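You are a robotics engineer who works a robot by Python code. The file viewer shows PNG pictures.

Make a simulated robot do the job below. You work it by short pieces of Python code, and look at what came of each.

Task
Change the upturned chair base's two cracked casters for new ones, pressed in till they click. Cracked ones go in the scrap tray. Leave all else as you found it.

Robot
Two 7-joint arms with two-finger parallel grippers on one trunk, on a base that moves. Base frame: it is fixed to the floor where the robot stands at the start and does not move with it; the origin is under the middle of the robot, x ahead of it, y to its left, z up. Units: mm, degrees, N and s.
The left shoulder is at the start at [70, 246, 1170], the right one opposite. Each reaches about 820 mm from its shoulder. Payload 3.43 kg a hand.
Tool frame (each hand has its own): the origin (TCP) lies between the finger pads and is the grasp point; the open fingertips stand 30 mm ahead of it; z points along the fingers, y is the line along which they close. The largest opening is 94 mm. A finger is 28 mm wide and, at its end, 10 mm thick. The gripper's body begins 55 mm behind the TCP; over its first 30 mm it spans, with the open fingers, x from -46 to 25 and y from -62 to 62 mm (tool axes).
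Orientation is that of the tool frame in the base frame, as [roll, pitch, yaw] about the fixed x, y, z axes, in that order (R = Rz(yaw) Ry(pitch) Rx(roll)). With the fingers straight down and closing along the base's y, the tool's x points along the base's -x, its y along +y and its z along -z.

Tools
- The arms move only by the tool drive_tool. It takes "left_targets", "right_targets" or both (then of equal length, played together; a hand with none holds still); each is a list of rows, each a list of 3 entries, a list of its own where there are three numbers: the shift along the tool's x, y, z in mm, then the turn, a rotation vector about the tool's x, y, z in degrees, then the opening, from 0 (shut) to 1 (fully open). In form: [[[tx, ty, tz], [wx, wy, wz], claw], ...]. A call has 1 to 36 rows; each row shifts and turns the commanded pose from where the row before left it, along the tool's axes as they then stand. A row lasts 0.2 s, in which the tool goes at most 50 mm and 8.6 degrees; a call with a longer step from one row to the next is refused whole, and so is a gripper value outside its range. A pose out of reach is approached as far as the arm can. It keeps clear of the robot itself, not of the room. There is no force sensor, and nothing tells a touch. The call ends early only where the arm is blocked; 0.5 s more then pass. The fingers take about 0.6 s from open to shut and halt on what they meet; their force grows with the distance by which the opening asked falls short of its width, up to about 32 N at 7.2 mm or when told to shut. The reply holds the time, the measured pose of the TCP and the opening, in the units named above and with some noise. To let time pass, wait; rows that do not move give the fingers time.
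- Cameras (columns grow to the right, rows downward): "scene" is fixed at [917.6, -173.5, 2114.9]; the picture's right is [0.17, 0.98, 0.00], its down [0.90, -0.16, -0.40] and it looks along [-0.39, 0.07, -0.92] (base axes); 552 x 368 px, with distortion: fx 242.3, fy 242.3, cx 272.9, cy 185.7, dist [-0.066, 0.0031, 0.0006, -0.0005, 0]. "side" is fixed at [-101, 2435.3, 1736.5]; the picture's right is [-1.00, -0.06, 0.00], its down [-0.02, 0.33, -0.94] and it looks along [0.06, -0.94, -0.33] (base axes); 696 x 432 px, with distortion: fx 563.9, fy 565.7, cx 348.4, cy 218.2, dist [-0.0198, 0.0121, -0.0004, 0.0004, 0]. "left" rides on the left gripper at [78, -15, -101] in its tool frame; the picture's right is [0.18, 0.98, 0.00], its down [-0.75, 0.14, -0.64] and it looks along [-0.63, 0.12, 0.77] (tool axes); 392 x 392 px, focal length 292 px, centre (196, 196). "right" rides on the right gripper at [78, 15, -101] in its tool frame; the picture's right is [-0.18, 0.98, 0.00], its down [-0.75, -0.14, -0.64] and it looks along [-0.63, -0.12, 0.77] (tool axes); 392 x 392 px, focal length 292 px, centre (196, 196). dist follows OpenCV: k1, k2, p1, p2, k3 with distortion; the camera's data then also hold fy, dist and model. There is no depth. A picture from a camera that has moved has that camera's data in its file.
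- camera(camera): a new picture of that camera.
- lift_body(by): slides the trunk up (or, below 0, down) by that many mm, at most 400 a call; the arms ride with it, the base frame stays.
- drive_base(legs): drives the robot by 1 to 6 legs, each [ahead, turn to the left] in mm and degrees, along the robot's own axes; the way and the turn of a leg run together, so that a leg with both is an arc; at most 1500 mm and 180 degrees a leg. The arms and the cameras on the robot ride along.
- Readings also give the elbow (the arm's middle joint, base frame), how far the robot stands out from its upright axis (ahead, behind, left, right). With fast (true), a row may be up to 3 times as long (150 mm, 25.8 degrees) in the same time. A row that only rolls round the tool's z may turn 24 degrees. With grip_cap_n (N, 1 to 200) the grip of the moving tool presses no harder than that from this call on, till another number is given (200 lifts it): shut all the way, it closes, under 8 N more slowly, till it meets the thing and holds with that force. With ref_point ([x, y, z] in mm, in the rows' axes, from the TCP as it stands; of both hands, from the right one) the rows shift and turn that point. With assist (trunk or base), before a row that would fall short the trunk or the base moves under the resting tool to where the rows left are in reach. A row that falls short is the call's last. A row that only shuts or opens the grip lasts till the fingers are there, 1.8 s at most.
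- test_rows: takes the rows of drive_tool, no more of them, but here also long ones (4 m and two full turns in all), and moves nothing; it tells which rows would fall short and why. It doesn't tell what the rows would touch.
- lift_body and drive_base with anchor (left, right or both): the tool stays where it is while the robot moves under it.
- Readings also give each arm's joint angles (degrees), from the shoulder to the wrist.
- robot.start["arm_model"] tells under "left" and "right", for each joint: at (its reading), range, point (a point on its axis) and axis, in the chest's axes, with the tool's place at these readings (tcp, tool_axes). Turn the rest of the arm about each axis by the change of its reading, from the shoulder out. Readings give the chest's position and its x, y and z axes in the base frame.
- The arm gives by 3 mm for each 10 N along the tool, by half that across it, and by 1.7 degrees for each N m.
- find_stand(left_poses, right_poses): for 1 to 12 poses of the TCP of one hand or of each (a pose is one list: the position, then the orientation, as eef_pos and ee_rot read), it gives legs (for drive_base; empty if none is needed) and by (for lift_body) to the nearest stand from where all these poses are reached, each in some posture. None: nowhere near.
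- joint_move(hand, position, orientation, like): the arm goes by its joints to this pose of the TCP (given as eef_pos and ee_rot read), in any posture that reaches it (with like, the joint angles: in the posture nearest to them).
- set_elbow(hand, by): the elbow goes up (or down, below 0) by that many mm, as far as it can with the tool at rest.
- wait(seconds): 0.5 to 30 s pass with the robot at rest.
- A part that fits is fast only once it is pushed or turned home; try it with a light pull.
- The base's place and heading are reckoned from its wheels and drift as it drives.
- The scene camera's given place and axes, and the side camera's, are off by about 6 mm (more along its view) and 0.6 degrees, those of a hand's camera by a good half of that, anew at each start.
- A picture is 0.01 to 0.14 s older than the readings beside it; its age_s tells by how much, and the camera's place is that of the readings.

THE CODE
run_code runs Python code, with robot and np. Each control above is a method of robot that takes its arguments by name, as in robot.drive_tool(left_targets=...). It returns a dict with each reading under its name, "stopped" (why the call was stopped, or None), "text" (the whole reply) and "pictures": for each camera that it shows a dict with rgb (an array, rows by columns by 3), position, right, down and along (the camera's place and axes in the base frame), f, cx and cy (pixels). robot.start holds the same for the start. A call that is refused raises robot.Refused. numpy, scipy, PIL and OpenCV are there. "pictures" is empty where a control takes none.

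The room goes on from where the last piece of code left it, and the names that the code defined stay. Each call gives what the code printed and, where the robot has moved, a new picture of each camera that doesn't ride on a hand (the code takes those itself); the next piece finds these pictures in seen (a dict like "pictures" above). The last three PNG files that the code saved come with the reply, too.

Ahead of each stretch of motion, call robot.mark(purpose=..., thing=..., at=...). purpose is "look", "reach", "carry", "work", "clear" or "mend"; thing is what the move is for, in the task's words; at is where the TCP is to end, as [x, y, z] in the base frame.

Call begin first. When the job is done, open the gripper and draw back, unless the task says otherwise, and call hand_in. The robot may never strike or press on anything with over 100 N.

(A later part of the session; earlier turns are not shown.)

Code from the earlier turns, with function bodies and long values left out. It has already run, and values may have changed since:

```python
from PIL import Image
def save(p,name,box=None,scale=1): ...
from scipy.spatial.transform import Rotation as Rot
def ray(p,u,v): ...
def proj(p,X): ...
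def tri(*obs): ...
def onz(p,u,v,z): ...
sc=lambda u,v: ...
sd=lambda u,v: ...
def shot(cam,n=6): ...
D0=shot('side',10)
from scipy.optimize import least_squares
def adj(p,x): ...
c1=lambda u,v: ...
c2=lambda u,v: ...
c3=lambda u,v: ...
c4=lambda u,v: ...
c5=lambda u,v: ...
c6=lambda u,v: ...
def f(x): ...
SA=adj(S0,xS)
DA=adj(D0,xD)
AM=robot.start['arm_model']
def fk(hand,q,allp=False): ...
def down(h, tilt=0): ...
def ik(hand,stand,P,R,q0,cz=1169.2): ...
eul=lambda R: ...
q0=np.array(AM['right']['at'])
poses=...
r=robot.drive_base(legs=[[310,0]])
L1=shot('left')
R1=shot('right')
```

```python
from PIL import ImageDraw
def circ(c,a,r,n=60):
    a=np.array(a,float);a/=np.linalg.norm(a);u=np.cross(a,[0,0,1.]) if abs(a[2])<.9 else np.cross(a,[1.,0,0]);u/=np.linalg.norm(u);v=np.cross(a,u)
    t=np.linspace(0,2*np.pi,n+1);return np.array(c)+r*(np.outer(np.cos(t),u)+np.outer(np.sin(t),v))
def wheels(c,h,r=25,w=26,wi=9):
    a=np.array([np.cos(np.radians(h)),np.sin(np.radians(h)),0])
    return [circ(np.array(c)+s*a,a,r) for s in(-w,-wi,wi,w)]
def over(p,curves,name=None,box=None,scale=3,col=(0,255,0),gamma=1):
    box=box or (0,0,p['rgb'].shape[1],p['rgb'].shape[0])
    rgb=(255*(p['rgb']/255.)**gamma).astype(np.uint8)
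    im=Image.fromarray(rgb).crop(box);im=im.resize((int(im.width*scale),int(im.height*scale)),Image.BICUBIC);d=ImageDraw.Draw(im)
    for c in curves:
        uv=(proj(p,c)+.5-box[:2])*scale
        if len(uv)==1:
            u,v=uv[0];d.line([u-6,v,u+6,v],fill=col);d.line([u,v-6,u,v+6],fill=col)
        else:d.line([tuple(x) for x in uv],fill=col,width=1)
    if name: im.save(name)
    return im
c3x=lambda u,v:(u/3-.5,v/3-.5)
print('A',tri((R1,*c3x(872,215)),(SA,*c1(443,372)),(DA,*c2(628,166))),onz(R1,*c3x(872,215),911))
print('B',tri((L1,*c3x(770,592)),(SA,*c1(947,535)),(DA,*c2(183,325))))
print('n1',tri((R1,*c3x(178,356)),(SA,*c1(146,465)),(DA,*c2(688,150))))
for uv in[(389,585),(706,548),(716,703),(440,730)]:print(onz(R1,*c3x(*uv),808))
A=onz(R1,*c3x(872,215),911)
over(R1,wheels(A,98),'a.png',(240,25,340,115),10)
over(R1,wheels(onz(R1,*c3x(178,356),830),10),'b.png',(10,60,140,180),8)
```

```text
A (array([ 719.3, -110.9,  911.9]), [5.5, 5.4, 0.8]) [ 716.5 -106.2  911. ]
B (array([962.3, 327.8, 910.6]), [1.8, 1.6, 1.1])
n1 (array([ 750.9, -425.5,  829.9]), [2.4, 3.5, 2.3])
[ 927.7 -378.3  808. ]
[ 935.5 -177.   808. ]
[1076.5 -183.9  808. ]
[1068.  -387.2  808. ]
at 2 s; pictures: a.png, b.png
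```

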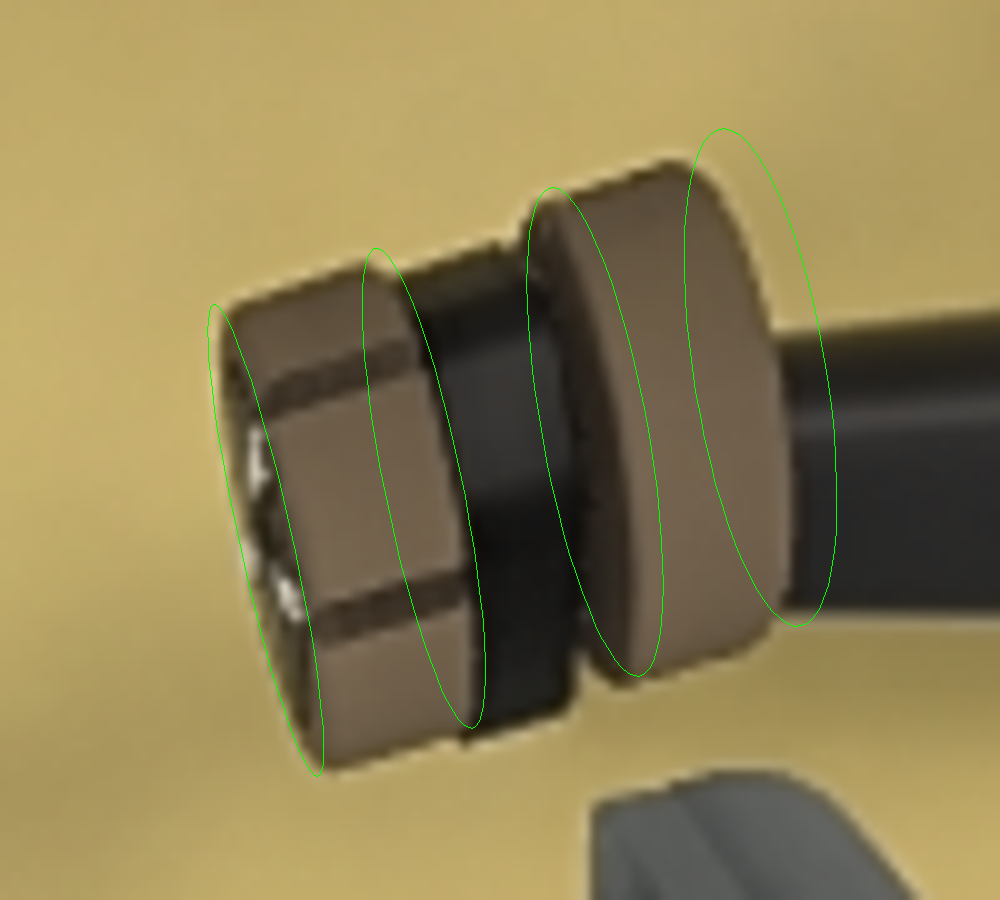

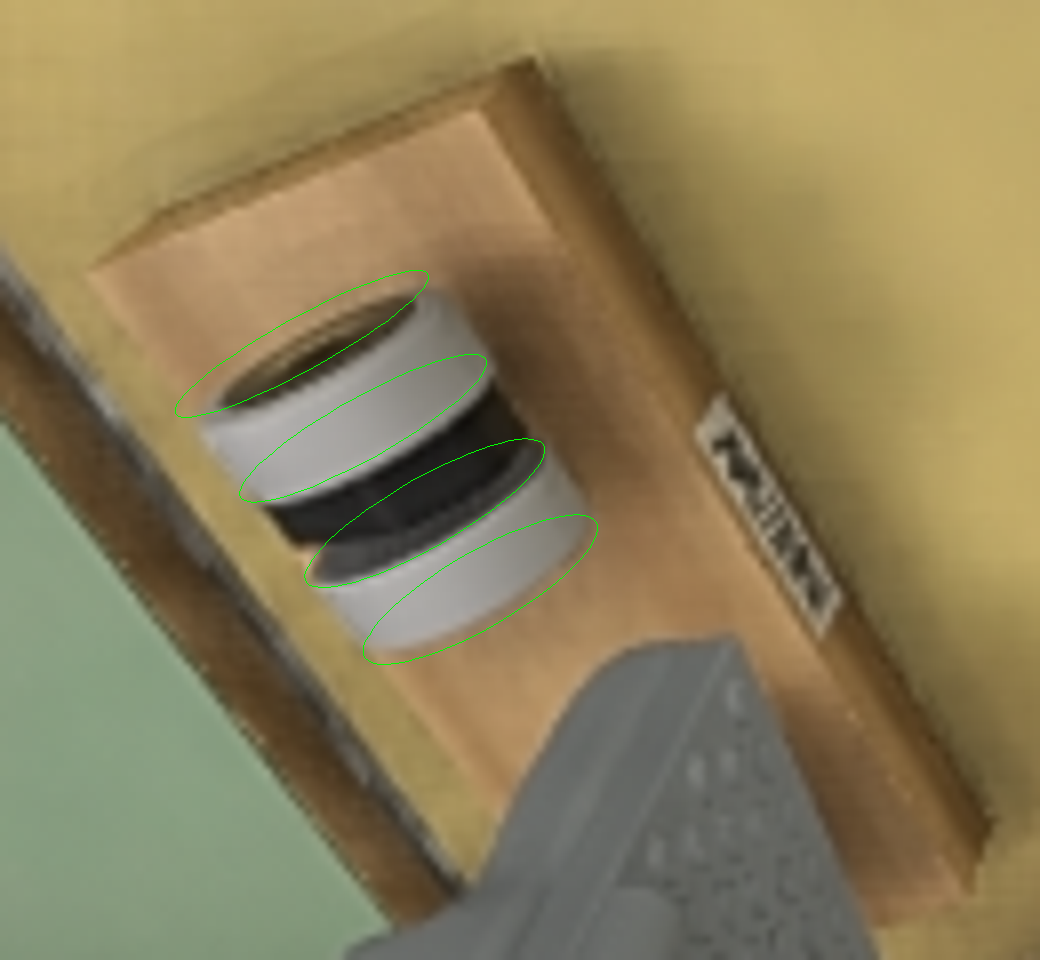

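```python
from scipy.interpolate import PchipInterpolator
LOG=[]
def meas(r,h='right'): return np.array(r[h+'_eef_pos']),Rot.from_euler('xyz',r[h+'_ee_rot'],degrees=True).as_matrix()
CMD={'P':meas(r)[0],'R':meas(r)[1],'c':1.0}
def plan(wps,v=40,w=7.5,ease=2.0):
    # wps: (P,R,claw); smooth path from the commanded pose
    Ps=[CMD['P']]+[np.array(p,float) for p,_,_ in wps];Rs=[CMD['R']]+[R for _,R,_ in wps];cs=[CMD['c']]+[c for _,_,c in wps]
    rv=[Rot.from_matrix(R@Rs[0].T).as_rotvec() for R in Rs]
    s=[0]
    for i in range(1,len(Ps)): s.append(s[-1]+max(np.linalg.norm(Ps[i]-Ps[i-1])/v,np.degrees(np.linalg.norm(rv[i]-rv[i-1]))/w,1e-3))
    F=PchipInterpolator(s,np.c_[Ps,rv,cs])
    u=np.linspace(0,s[-1],400);Y=F(u)
    dl=np.maximum(np.linalg.norm(np.diff(Y[:,:3],axis=0),axis=1)/v,np.degrees(np.linalg.norm(np.diff(Y[:,3:6],axis=0),axis=1))/w)+1e-9
    L=np.r_[0,np.cumsum(dl)];n=max(1,int(np.ceil(L[-1]+ease*0.5)))
    sp=np.array([min(1,(i+1)/(ease+.5),(n-i)/(ease+.5)) for i in range(n)]) if ease else np.ones(n)
    while L[-1]/sp.sum()>1.0:
        n+=1;sp=np.array([min(1,(i+1)/(ease+.5),(n-i)/(ease+.5)) for i in range(n)])
    Y=F(np.interp(np.cumsum(sp)/sp.sum()*L[-1],L,u))
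    rows=[];P,R=Ps[0],Rs[0]
    for y in Y:
        Rn=Rot.from_rotvec(y[3:6]).as_matrix()@Rs[0]
        rows.append([(R.T@(y[:3]-P)).tolist(),np.degrees(Rot.from_matrix(R.T@Rn).as_rotvec()).tolist(),float(np.clip(y[6],0,1))]);P,R=y[:3],Rn
    return rows,(Ps[-1],Rs[-1],cs[-1])
def head(R): return np.degrees(np.arctan2(R[1,0],R[0,0]))%360
def rep(r):
    P,R=meas(r);print('t',r['time_s'],'stop',r['stopped'],'P',P,'cmd',CMD['P'].round(1),'rot err',np.degrees(Rot.from_matrix(R@CMD['R'].T).as_rotvec()).round(2),'head',round(head(R),1),'open',r['right_opening'],'\n q',r['right_joint angles'],'elbow',r['right_elbow'],'chest',r['chest position'])
def go(wps,**k):
    global r
    kw={a:k.pop(a) for a in('grip_cap_n','assist') if a in k}
    rows,end=plan(wps,**k);assert len(rows)<=36,len(rows)
    r=robot.drive_tool(right_targets=rows,**kw);CMD.update(P=end[0],R=end[1],c=end[2]);LOG.append((r,dict(CMD)));rep(r)
    if r['stopped']: print(r['text'])
    return r
def test(wps,**k):
    rows,_=plan(wps,**k);print(len(rows),robot.test_rows(right_targets=rows)['text'])
def grip(c,**kw):
    global r
    r=robot.drive_tool(right_targets=[[[0,0,0],[0,0,0],c]],**kw);CMD['c']=c;LOG.append((r,dict(CMD)));rep(r);return r
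wp=[([717,-108,985],down(187),0.85)]
test(wp+[([717,-108,911],down(187),0.85)])
robot.mark(purpose='reach',thing='cracked caster',at=[717,-108,911])
go(wp)
R2=shot('right')
over(R2,wheels([718,-108,911],97,25,23.5,8),'a.png')
```

```text
9 every row is in reach
t 4.2 stop None P [ 719.2 -108.3  984.2] cmd [ 717. -108.  985.] rot err [-0.1  -0.01 -0.1 ] head 186.9 open 80.2 
 q [133.3, 29.8, 46.3, 120.1, -44.1, -69.1, 79.9] elbow [581.3, -367.2, 1333.2] chest [309.5, 2.2, 1170.2]
at 4 s; pictures: scene, side, a.png
```

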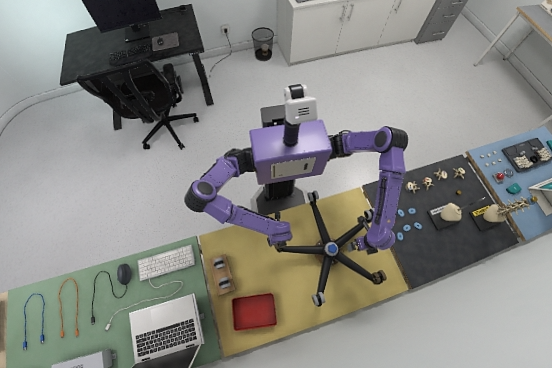

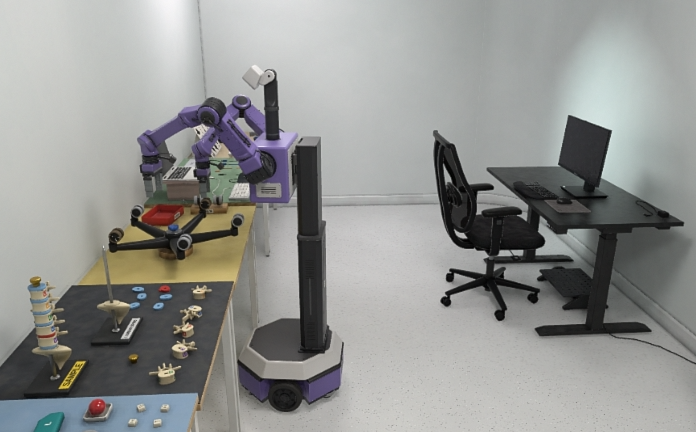

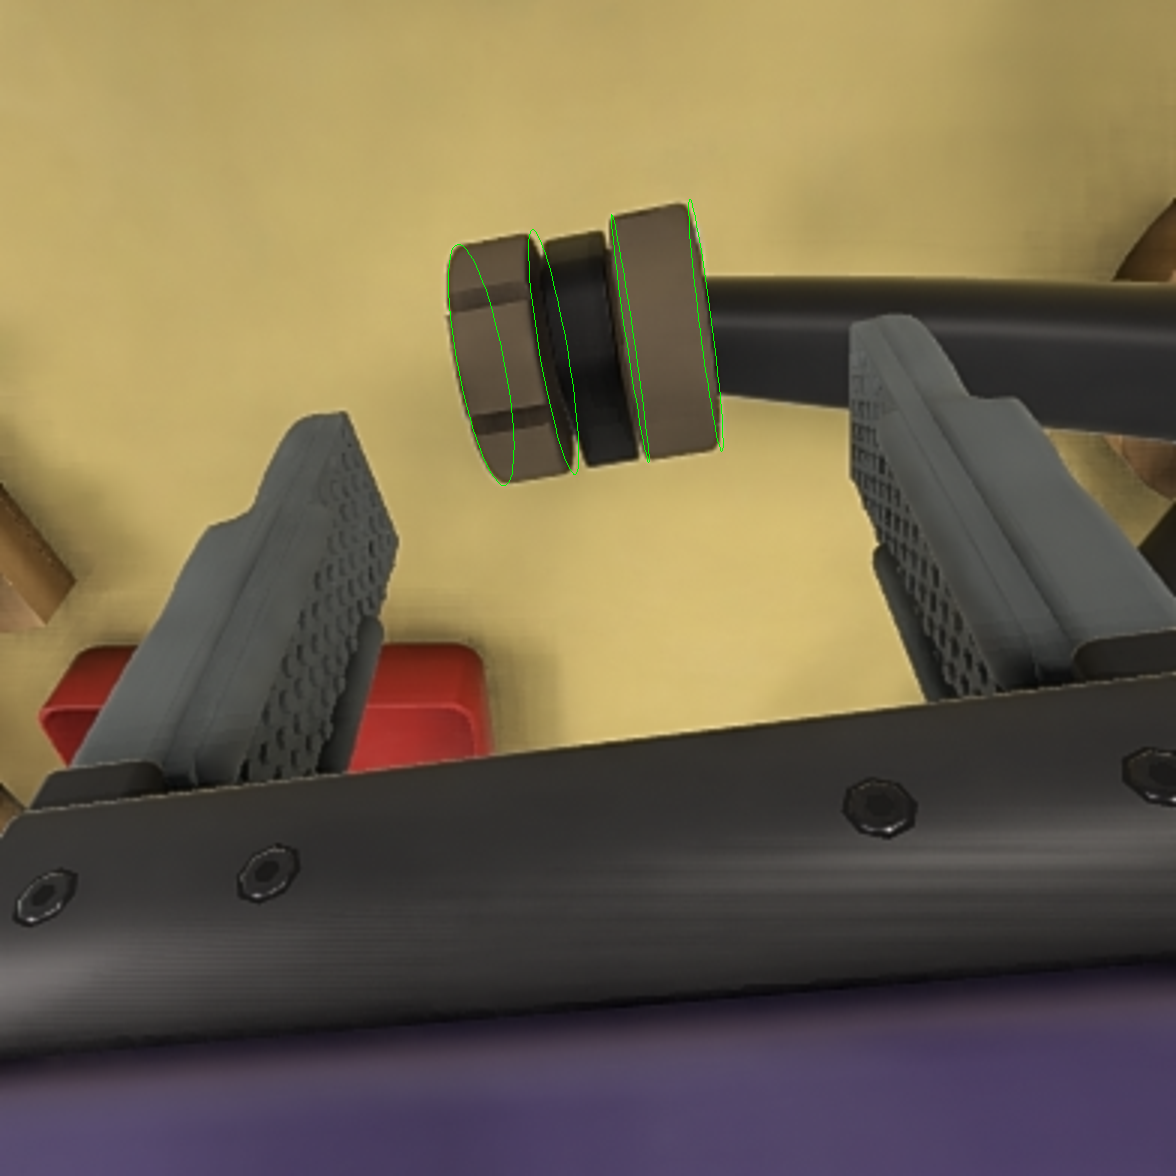

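```python
def orth(M):
    U,_,Vt=np.linalg.svd(M);return U@Vt
# nominal camera in the tool frame, from the reported data
Pm,Rm=meas(r)
CT={'position':Rm.T@(R2['position']-Pm),'right':Rm.T@R2['right'],'down':Rm.T@R2['down'],'along':Rm.T@R2['along'],'f':292.,'cx':196.,'cy':196.}
print(CT)
print({k:v for k,v in R2.items() if k!='rgb'})
for uv in[(304,419),(897,317),(344,412),(851,324),(362,548),(891,465),(399,541),(850,476)]:print(uv,onz(CT,*c3x(*uv),30))
im=Image.new('RGB',(1200,1200))
im.paste(over(R1,[],None,(70,130,130,190),10),(0,0));im.paste(over(R1,[],None,(280,95,340,155),10),(600,0))
im.paste(over(R2,[],None,(80,130,140,190),10),(0,600));im.paste(over(R2,[],None,(270,100,330,160),10),(600,600));im.save('a.png')
```

```text
{'position': array([ 79.35232288,  14.16276943, -99.82487073]), 'right': array([-1.81260983e-01,  9.83448814e-01,  3.83559473e-04]), 'down': array([-0.75393307, -0.13869251, -0.64215891]), 'along': array([-0.63149508, -0.11668298,  0.76650482]), 'f': 292.0, 'cx': 196.0, 'cy': 196.0}
{'position': array([ 638.7, -103.6, 1084. ]), 'right': array([ 0.0618,  0.9981, -0.0021]), 'down': array([ 0.765 , -0.046 ,  0.6424]), 'along': array([ 0.6411, -0.0413, -0.7663]), 'f': 292.0, 'cx': 196.0, 'cy': 196.0, 'age_s': 0.076, 'sd': array([1.13686838e-13, 1.42108547e-14, 0.00000000e+00])}
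(304, 419) [ 17.4 -45.6  30. ]
(897, 317) [17.5 50.7 30. ]
(344, 412) [ 17.4 -38.6  30. ]
(851, 324) [17.6 43.7 30. ]
(362, 548) [-10.  -45.4  30. ]
(891, 465) [-9.4 50.7 30. ]
(399, 541) [ -9.7 -38.1  30. ]
(850, 476) [-10.4  43.8  30. ]
at 4 s; pictures: a.png
```

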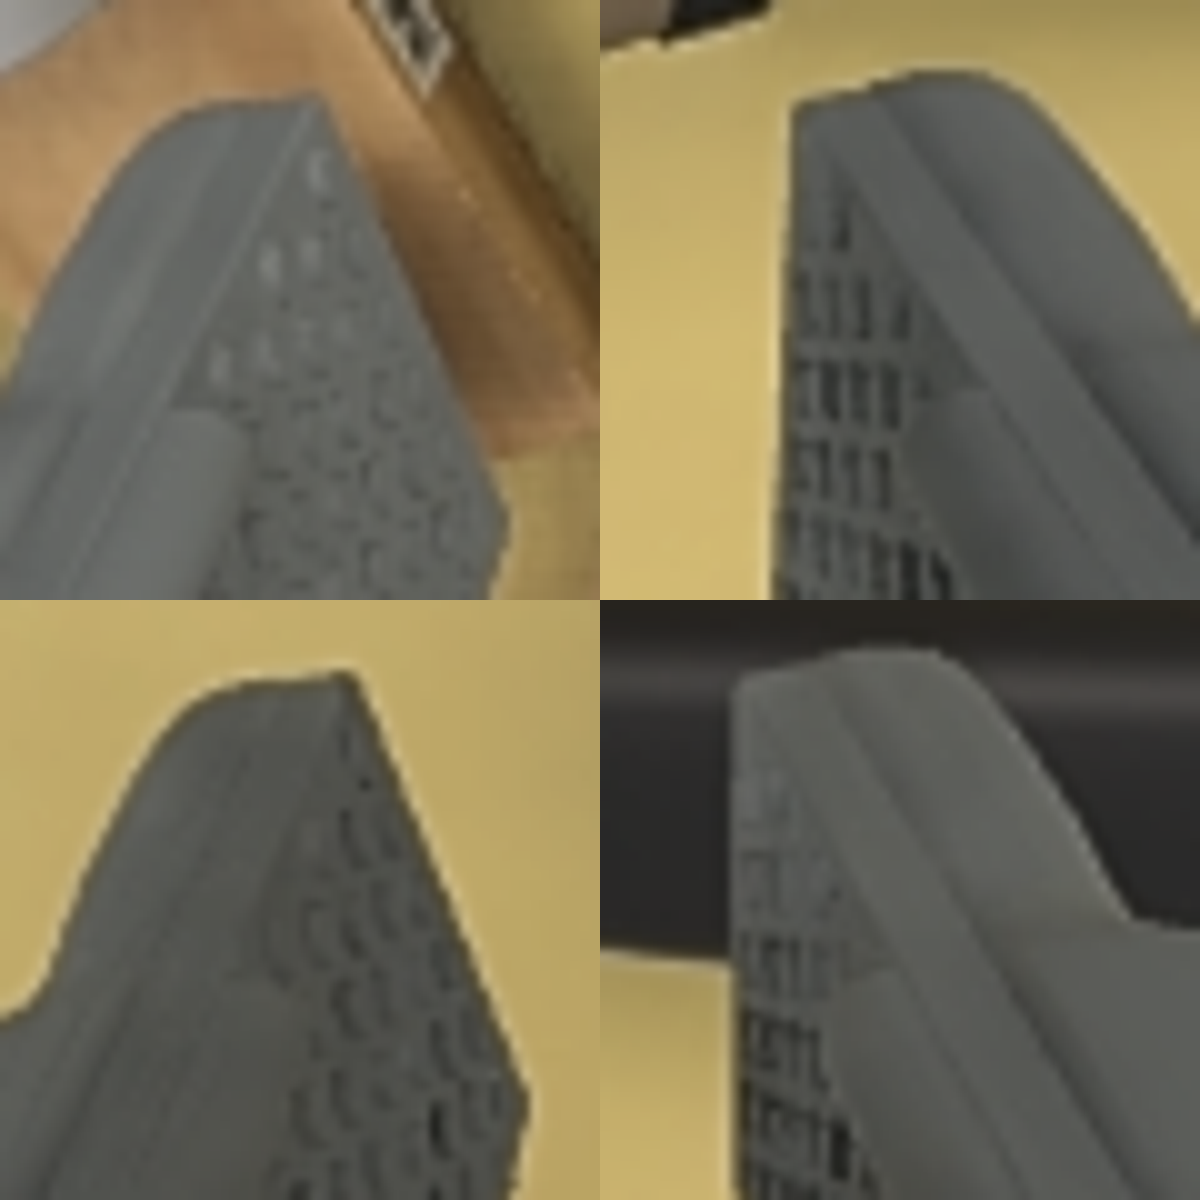

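```python
Rc=orth(np.c_[CT['right'],CT['down'],CT['along']])
CT={'position':np.array([76.2,11.6,-101.]),'right':Rc[:,0],'down':Rc[:,1],'along':Rc[:,2],'f':292.,'cx':196.,'cy':196.}
def tc(p): q=dict(CT);q['rgb']=p['rgb'];return q
def tcp_of(p):
    R=orth(np.c_[p['right'],p['down'],p['along']])@Rc.T
    return p['position']-R@[78,15,-101],R
from scipy.ndimage import map_coordinates, gaussian_filter
from scipy.spatial import ConvexHull
def cyl_pts(x,r=25,w=23.5,wi=8):
    c=x[:3];a=Rot.from_euler('xz',[x[4],x[3]],degrees=True).apply([0,1,0])
    return [circ(c+s*a,a,r,120)[:-1] for s in(-w,-wi,wi,w)]
def tcurves(x,**k): return [np.r_[c,c[:1]] for c in cyl_pts(np.array(x,float),**k)]
over(tc(R2),tcurves([-2,-2.7,72,0,0]),'a.png',(135,55,255,175),9)
P1=CMD['P']+CMD['R']@[-2-6,-2.7,69]
print(P1)
go([(CMD['P']+CMD['R']@[-7,-2.5,25],CMD['R'],0.8),(P1,CMD['R'],0.72)],v=25)
R3=shot('right')
over(tc(R3),tcurves([6,0,3,0,0]),'b.png')
```

```text
[ 725.26941644 -109.70491986  916.        ]
t 5.9 stop None P [ 727.  -109.2  914.5] cmd [ 725.3 -109.7  916. ] rot err [-0.23  0.27 -0.1 ] head 186.9 open 67.2 
 q [124.0, 26.7, 43.2, 116.9, -54.9, -61.4, 80.5] elbow [612.2, -353.9, 1299.6] chest [310.3, 2.7, 1170.0]
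at 6 s; pictures: scene, side, a.png, b.png
```

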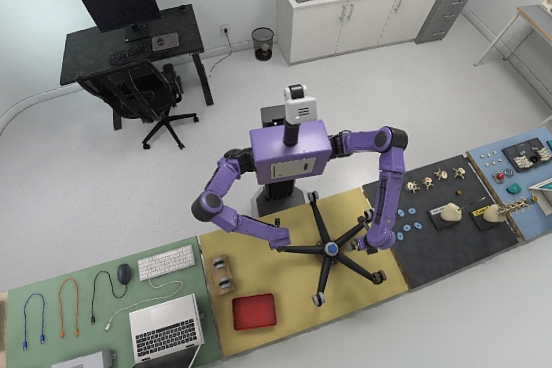

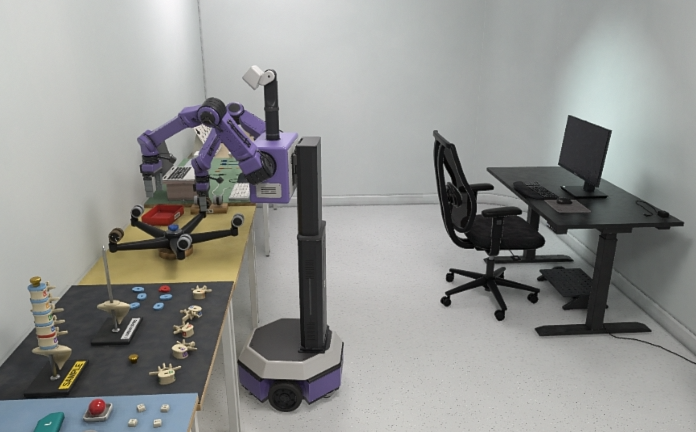

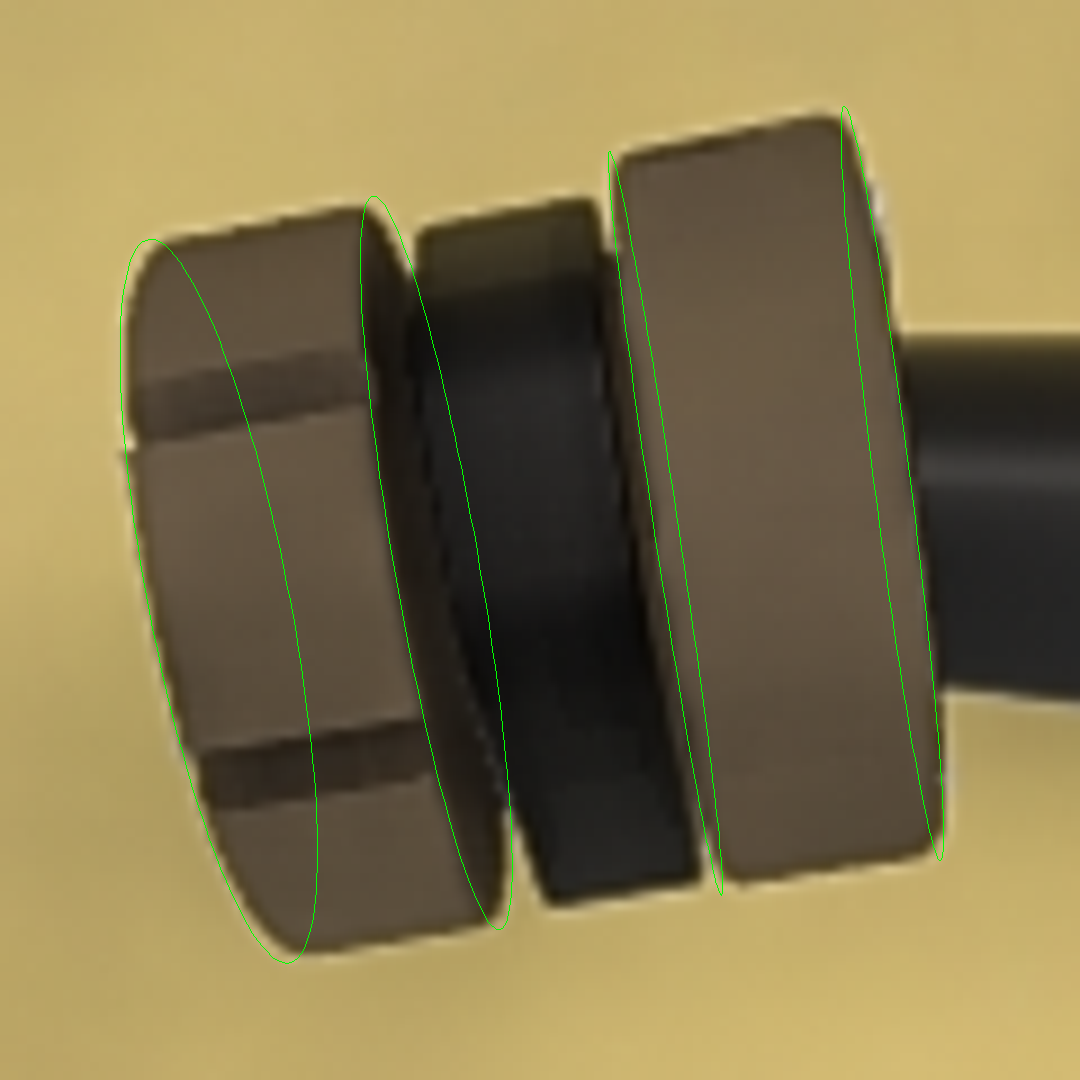

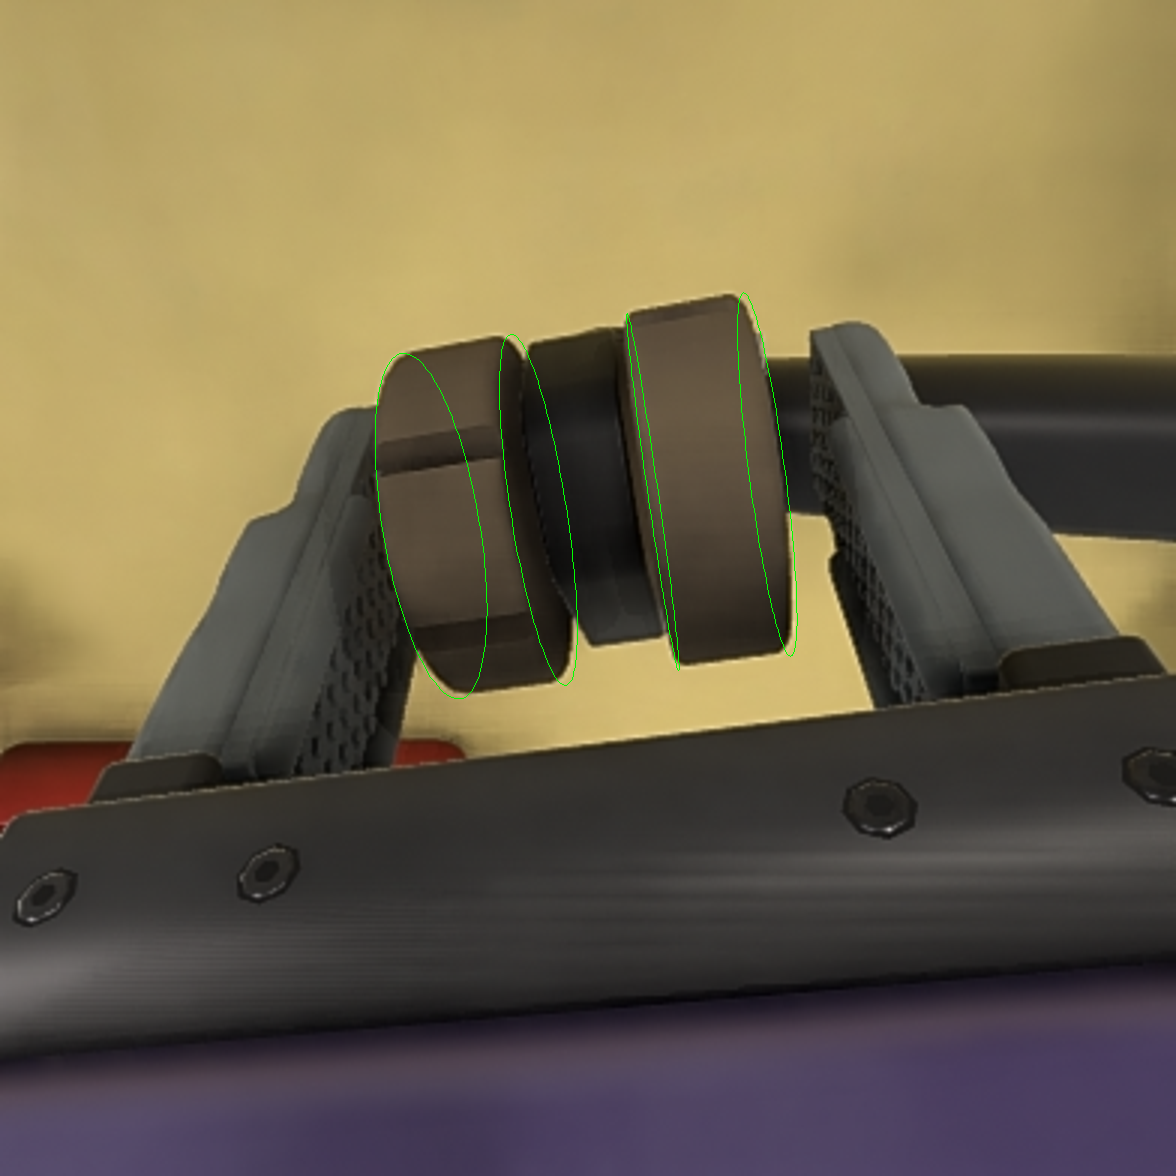

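```python
grip(0)
R4=shot('right')
PA_grip=CMD['P'].copy();RA_grip=CMD['R'].copy()
robot.mark(purpose='work',thing='cracked caster',at=(CMD['P']+[0,0,55]).tolist())
go([(CMD['P']+[0,0,25],CMD['R'],0)],v=4,ease=0)
R5=shot('right');D5=shot('side')
over(tc(R4),tcurves([6,0,3,0,0]),'a.png');over(tc(R5),tcurves([6,0,3,0,0]),'b.png');save(D5,'c.png',(170,170,250,250),10)
```

```text
t 6.8 stop None P [ 726.6 -110.2  915. ] cmd [ 725.3 -109.7  916. ] rot err [-0.23  0.27 -0.1 ] head 186.9 open 51.8 
 q [124.0, 26.7, 43.2, 116.9, -54.9, -61.5, 80.4] elbow [612.2, -353.9, 1299.6] chest [310.2, 2.6, 1170.0]
t 8.8 stop None P [ 727.5 -111.2  939.1] cmd [ 725.3 -109.7  941. ] rot err [ 0.09  0.11 -0.  ] head 187.0 open 51.8 
 q [127.5, 27.8, 44.1, 117.8, -50.7, -63.8, 79.5] elbow [604.3, -359.7, 1313.7] chest [310.3, 2.5, 1170.0]
at 9 s; pictures: scene, side, a.png, b.png, c.png
```

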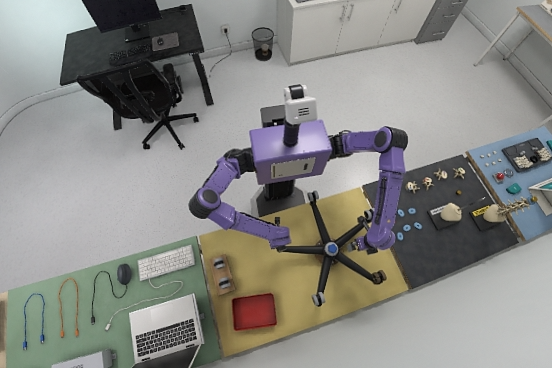

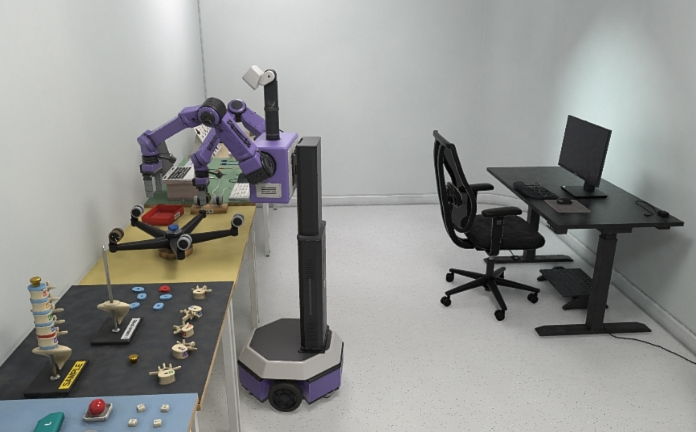

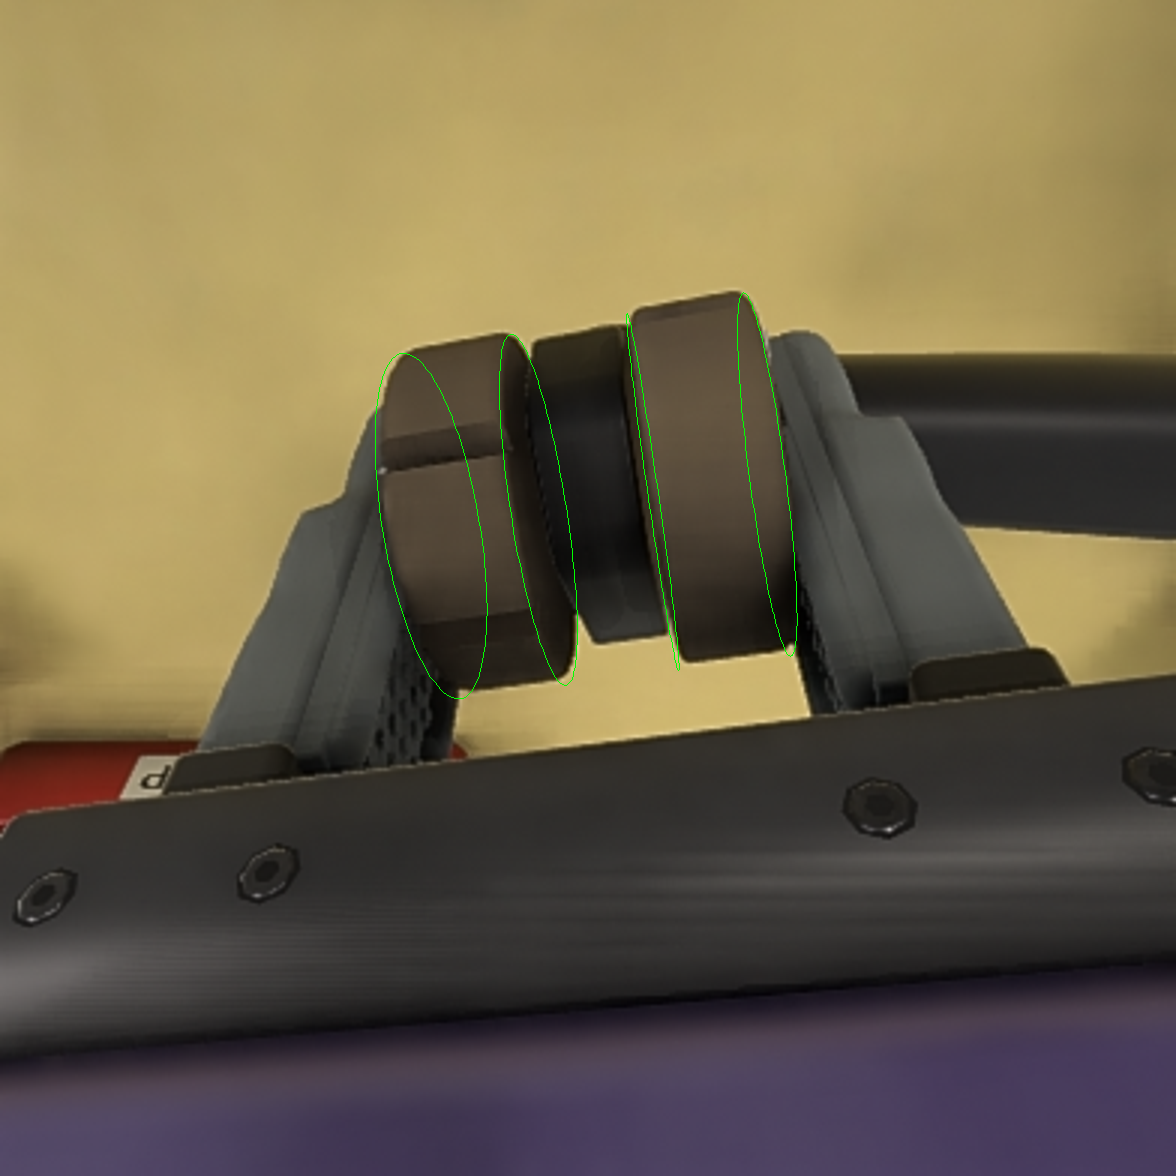

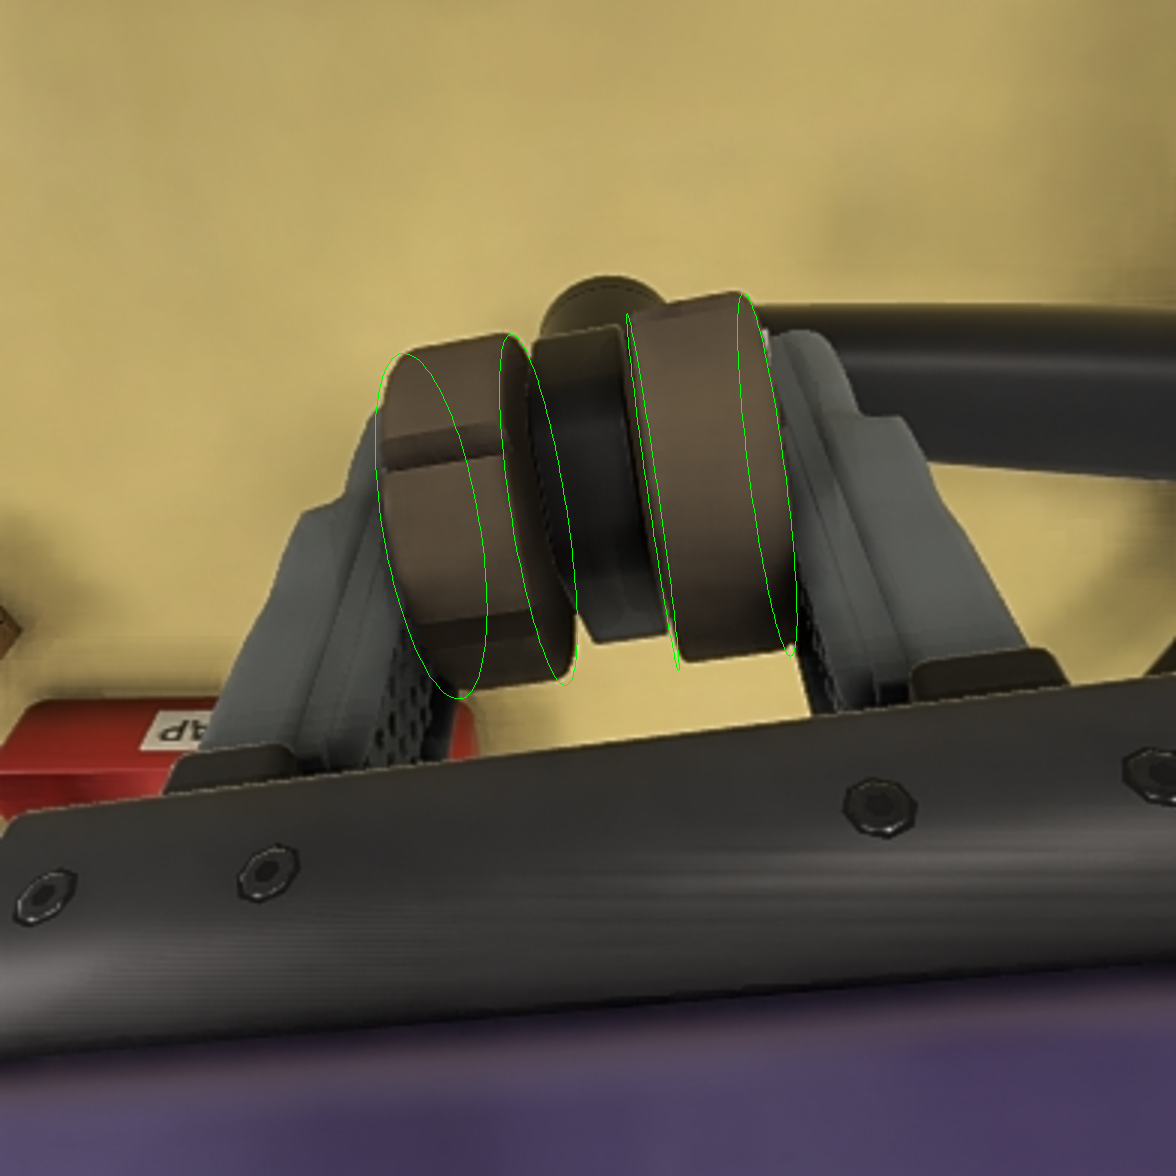

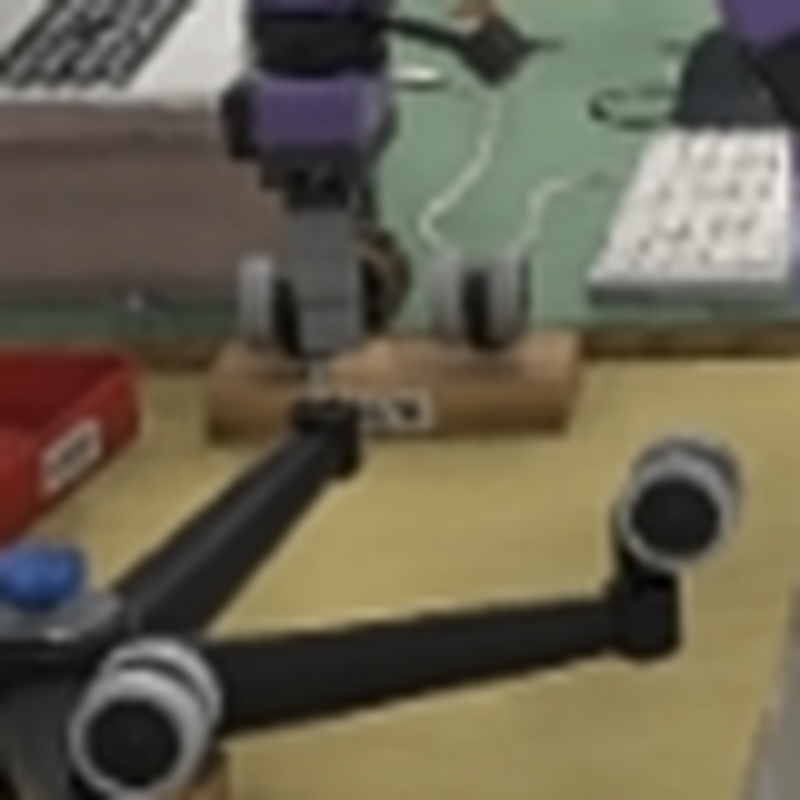

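```python
for uv,ref in[((697,514),(706,548)),((400,547),(389,585))]:
    X=onz(R1,*c3x(*ref),808);o,d=ray(R1,*c3x(*uv));print(X,o+d*(X[0]-o[0])/d[0])
print(down(180,35)[:,2],down(180,-35)[:,2])
TT=-35 if down(180,-35)[0,2]>0 else 35
test([([726,-110,965],down(187),0),([752,-122,980],down(187),0),([900,-265,940],down(180,TT*.65),0),([975,-312,870],down(180,TT),0),([985,-312,824],down(180,TT),0)])
robot.mark(purpose='carry',thing='cracked caster to the scrap tray',at=[985,-312,824])
go([([725.5,-110,962],down(187),0),([752,-122,978],down(187),0)],v=25,ease=1)
R6=shot('right')
over(tc(R6),[],'a.png',gamma=.6);over(tc(R6),[],'b.png',(170,20,290,120),9,gamma=.5)
```

```text
[ 935.5 -177.   808. ] [ 935.5        -179.03014337  771.21607221]
[ 927.7 -378.3  808. ] [ 927.7        -377.87027387  768.18563767]
[-5.73576436e-01  7.02428547e-17 -8.19152044e-01] [ 5.73576436e-01 -7.02428547e-17 -8.19152044e-01]
13 every row is in reach
t 9.9 stop None P [ 754.3 -120.9  976.6] cmd [ 752. -122.  978.] rot err [ 0.07  0.21 -0.  ] head 187.0 open 51.8 
 q [129.9, 30.4, 45.9, 113.4, -43.7, -70.8, 74.8] elbow [590.7, -370.4, 1322.6] chest [310.1, 2.8, 1170.2]
at 10 s; pictures: scene, side, a.png, b.png
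```

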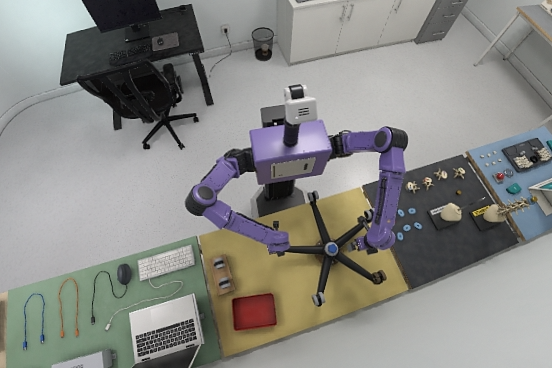

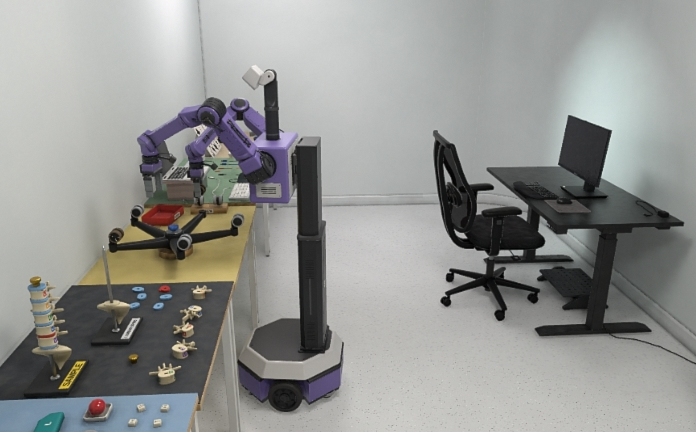

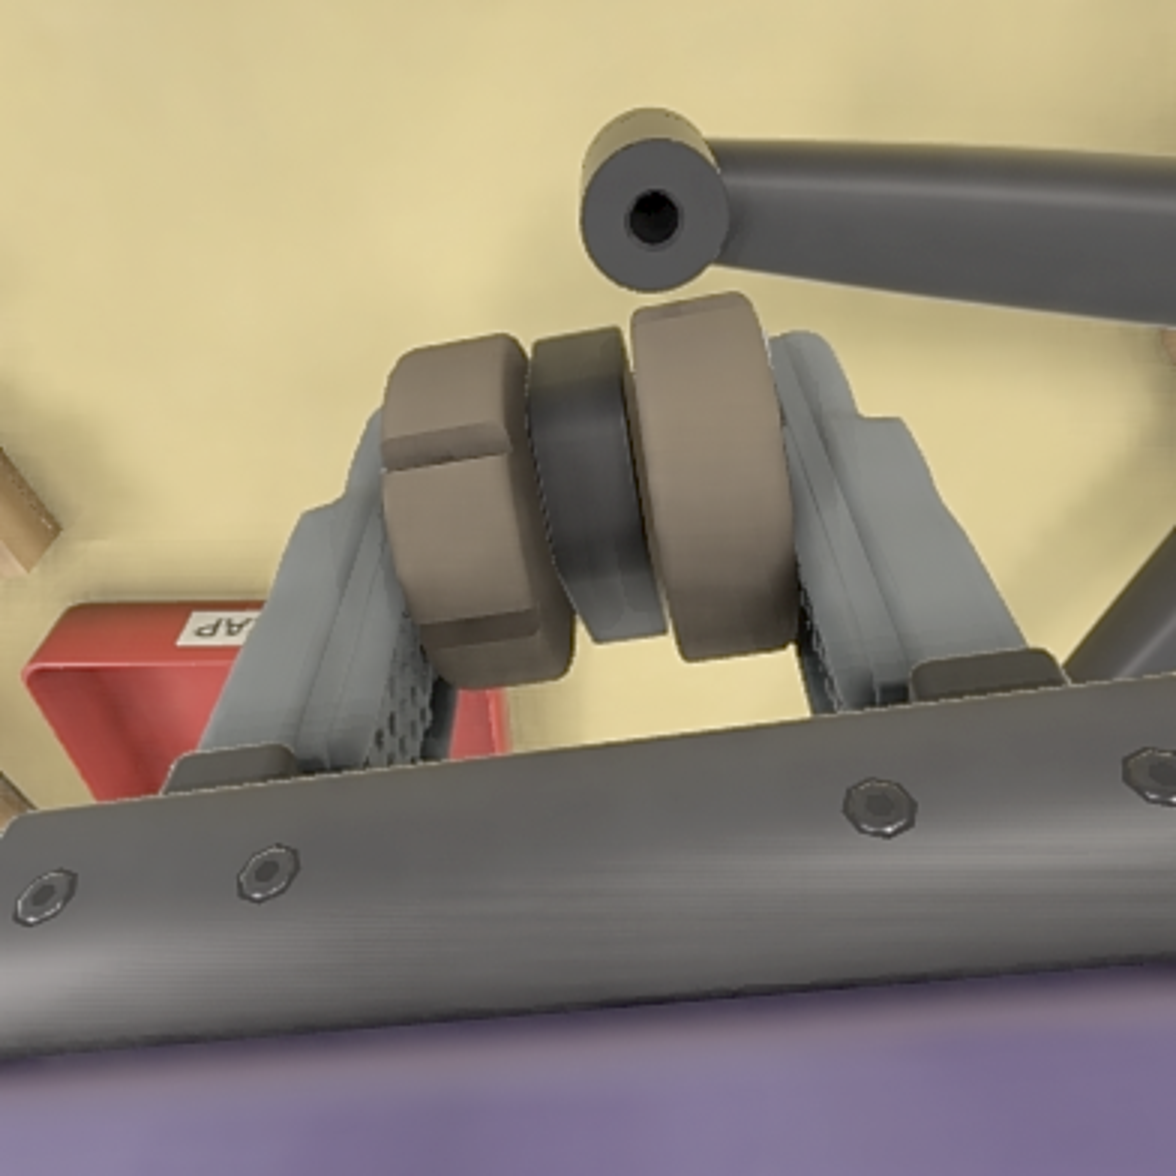

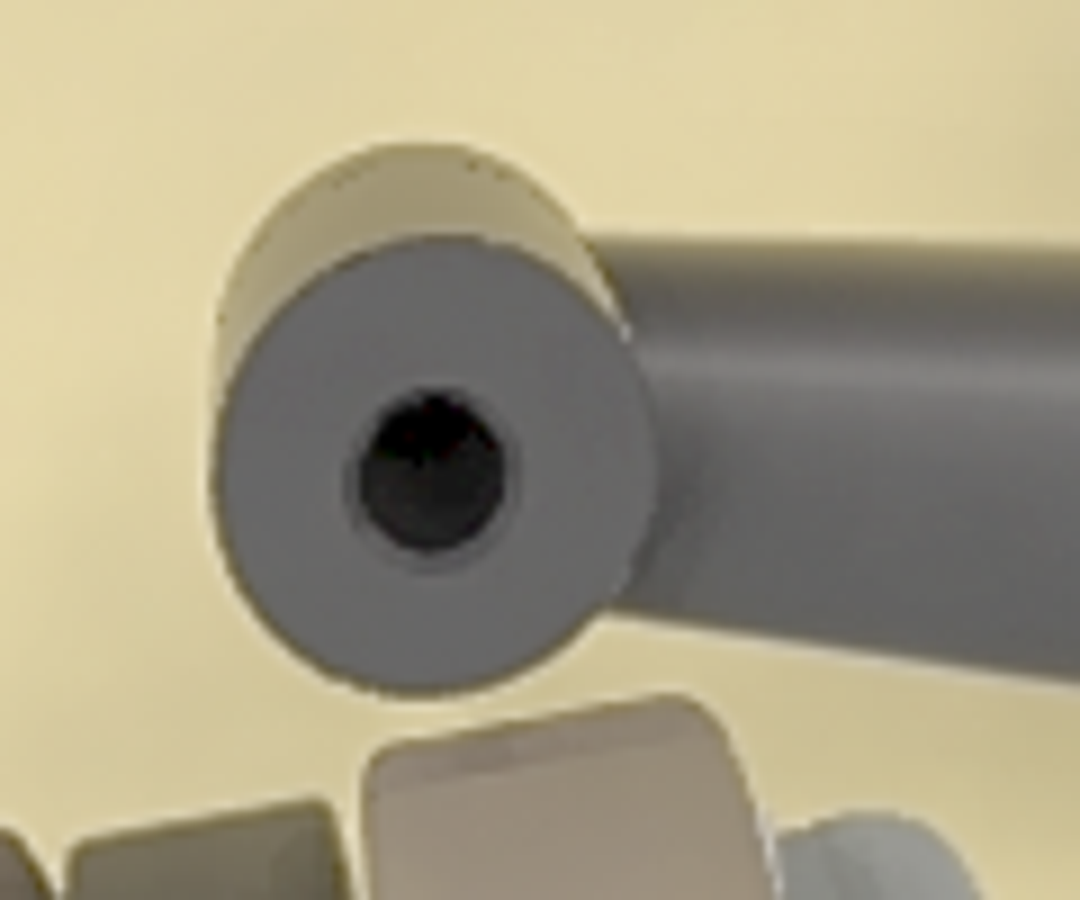

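```python
go([([890,-255,945],down(182,TT*.6),0),([972,-308,875],down(180,TT),0),([985,-312,826],down(180,TT),0)],v=42)
R7=shot('right');D7=shot('side');S7=shot('scene')
over(tc(R7),[],'a.png',gamma=.8);save(D7,'b.png',(125,165,225,245),10);save(S7,'c.png',(200,240,300,340),9)
```

```text
t 12.5 stop None P [ 986.6 -312.2  824.6] cmd [ 985. -312.  826.] rot err [ 0.08 -0.2   0.06] head 180.0 open 51.8 
 q [99.3, 35.5, 38.7, 73.2, -97.3, -25.5, 64.1] elbow [624.8, -397.6, 1186.4] chest [309.6, 2.6, 1168.7]
at 13 s; pictures: scene, side, a.png, b.png, c.png
```

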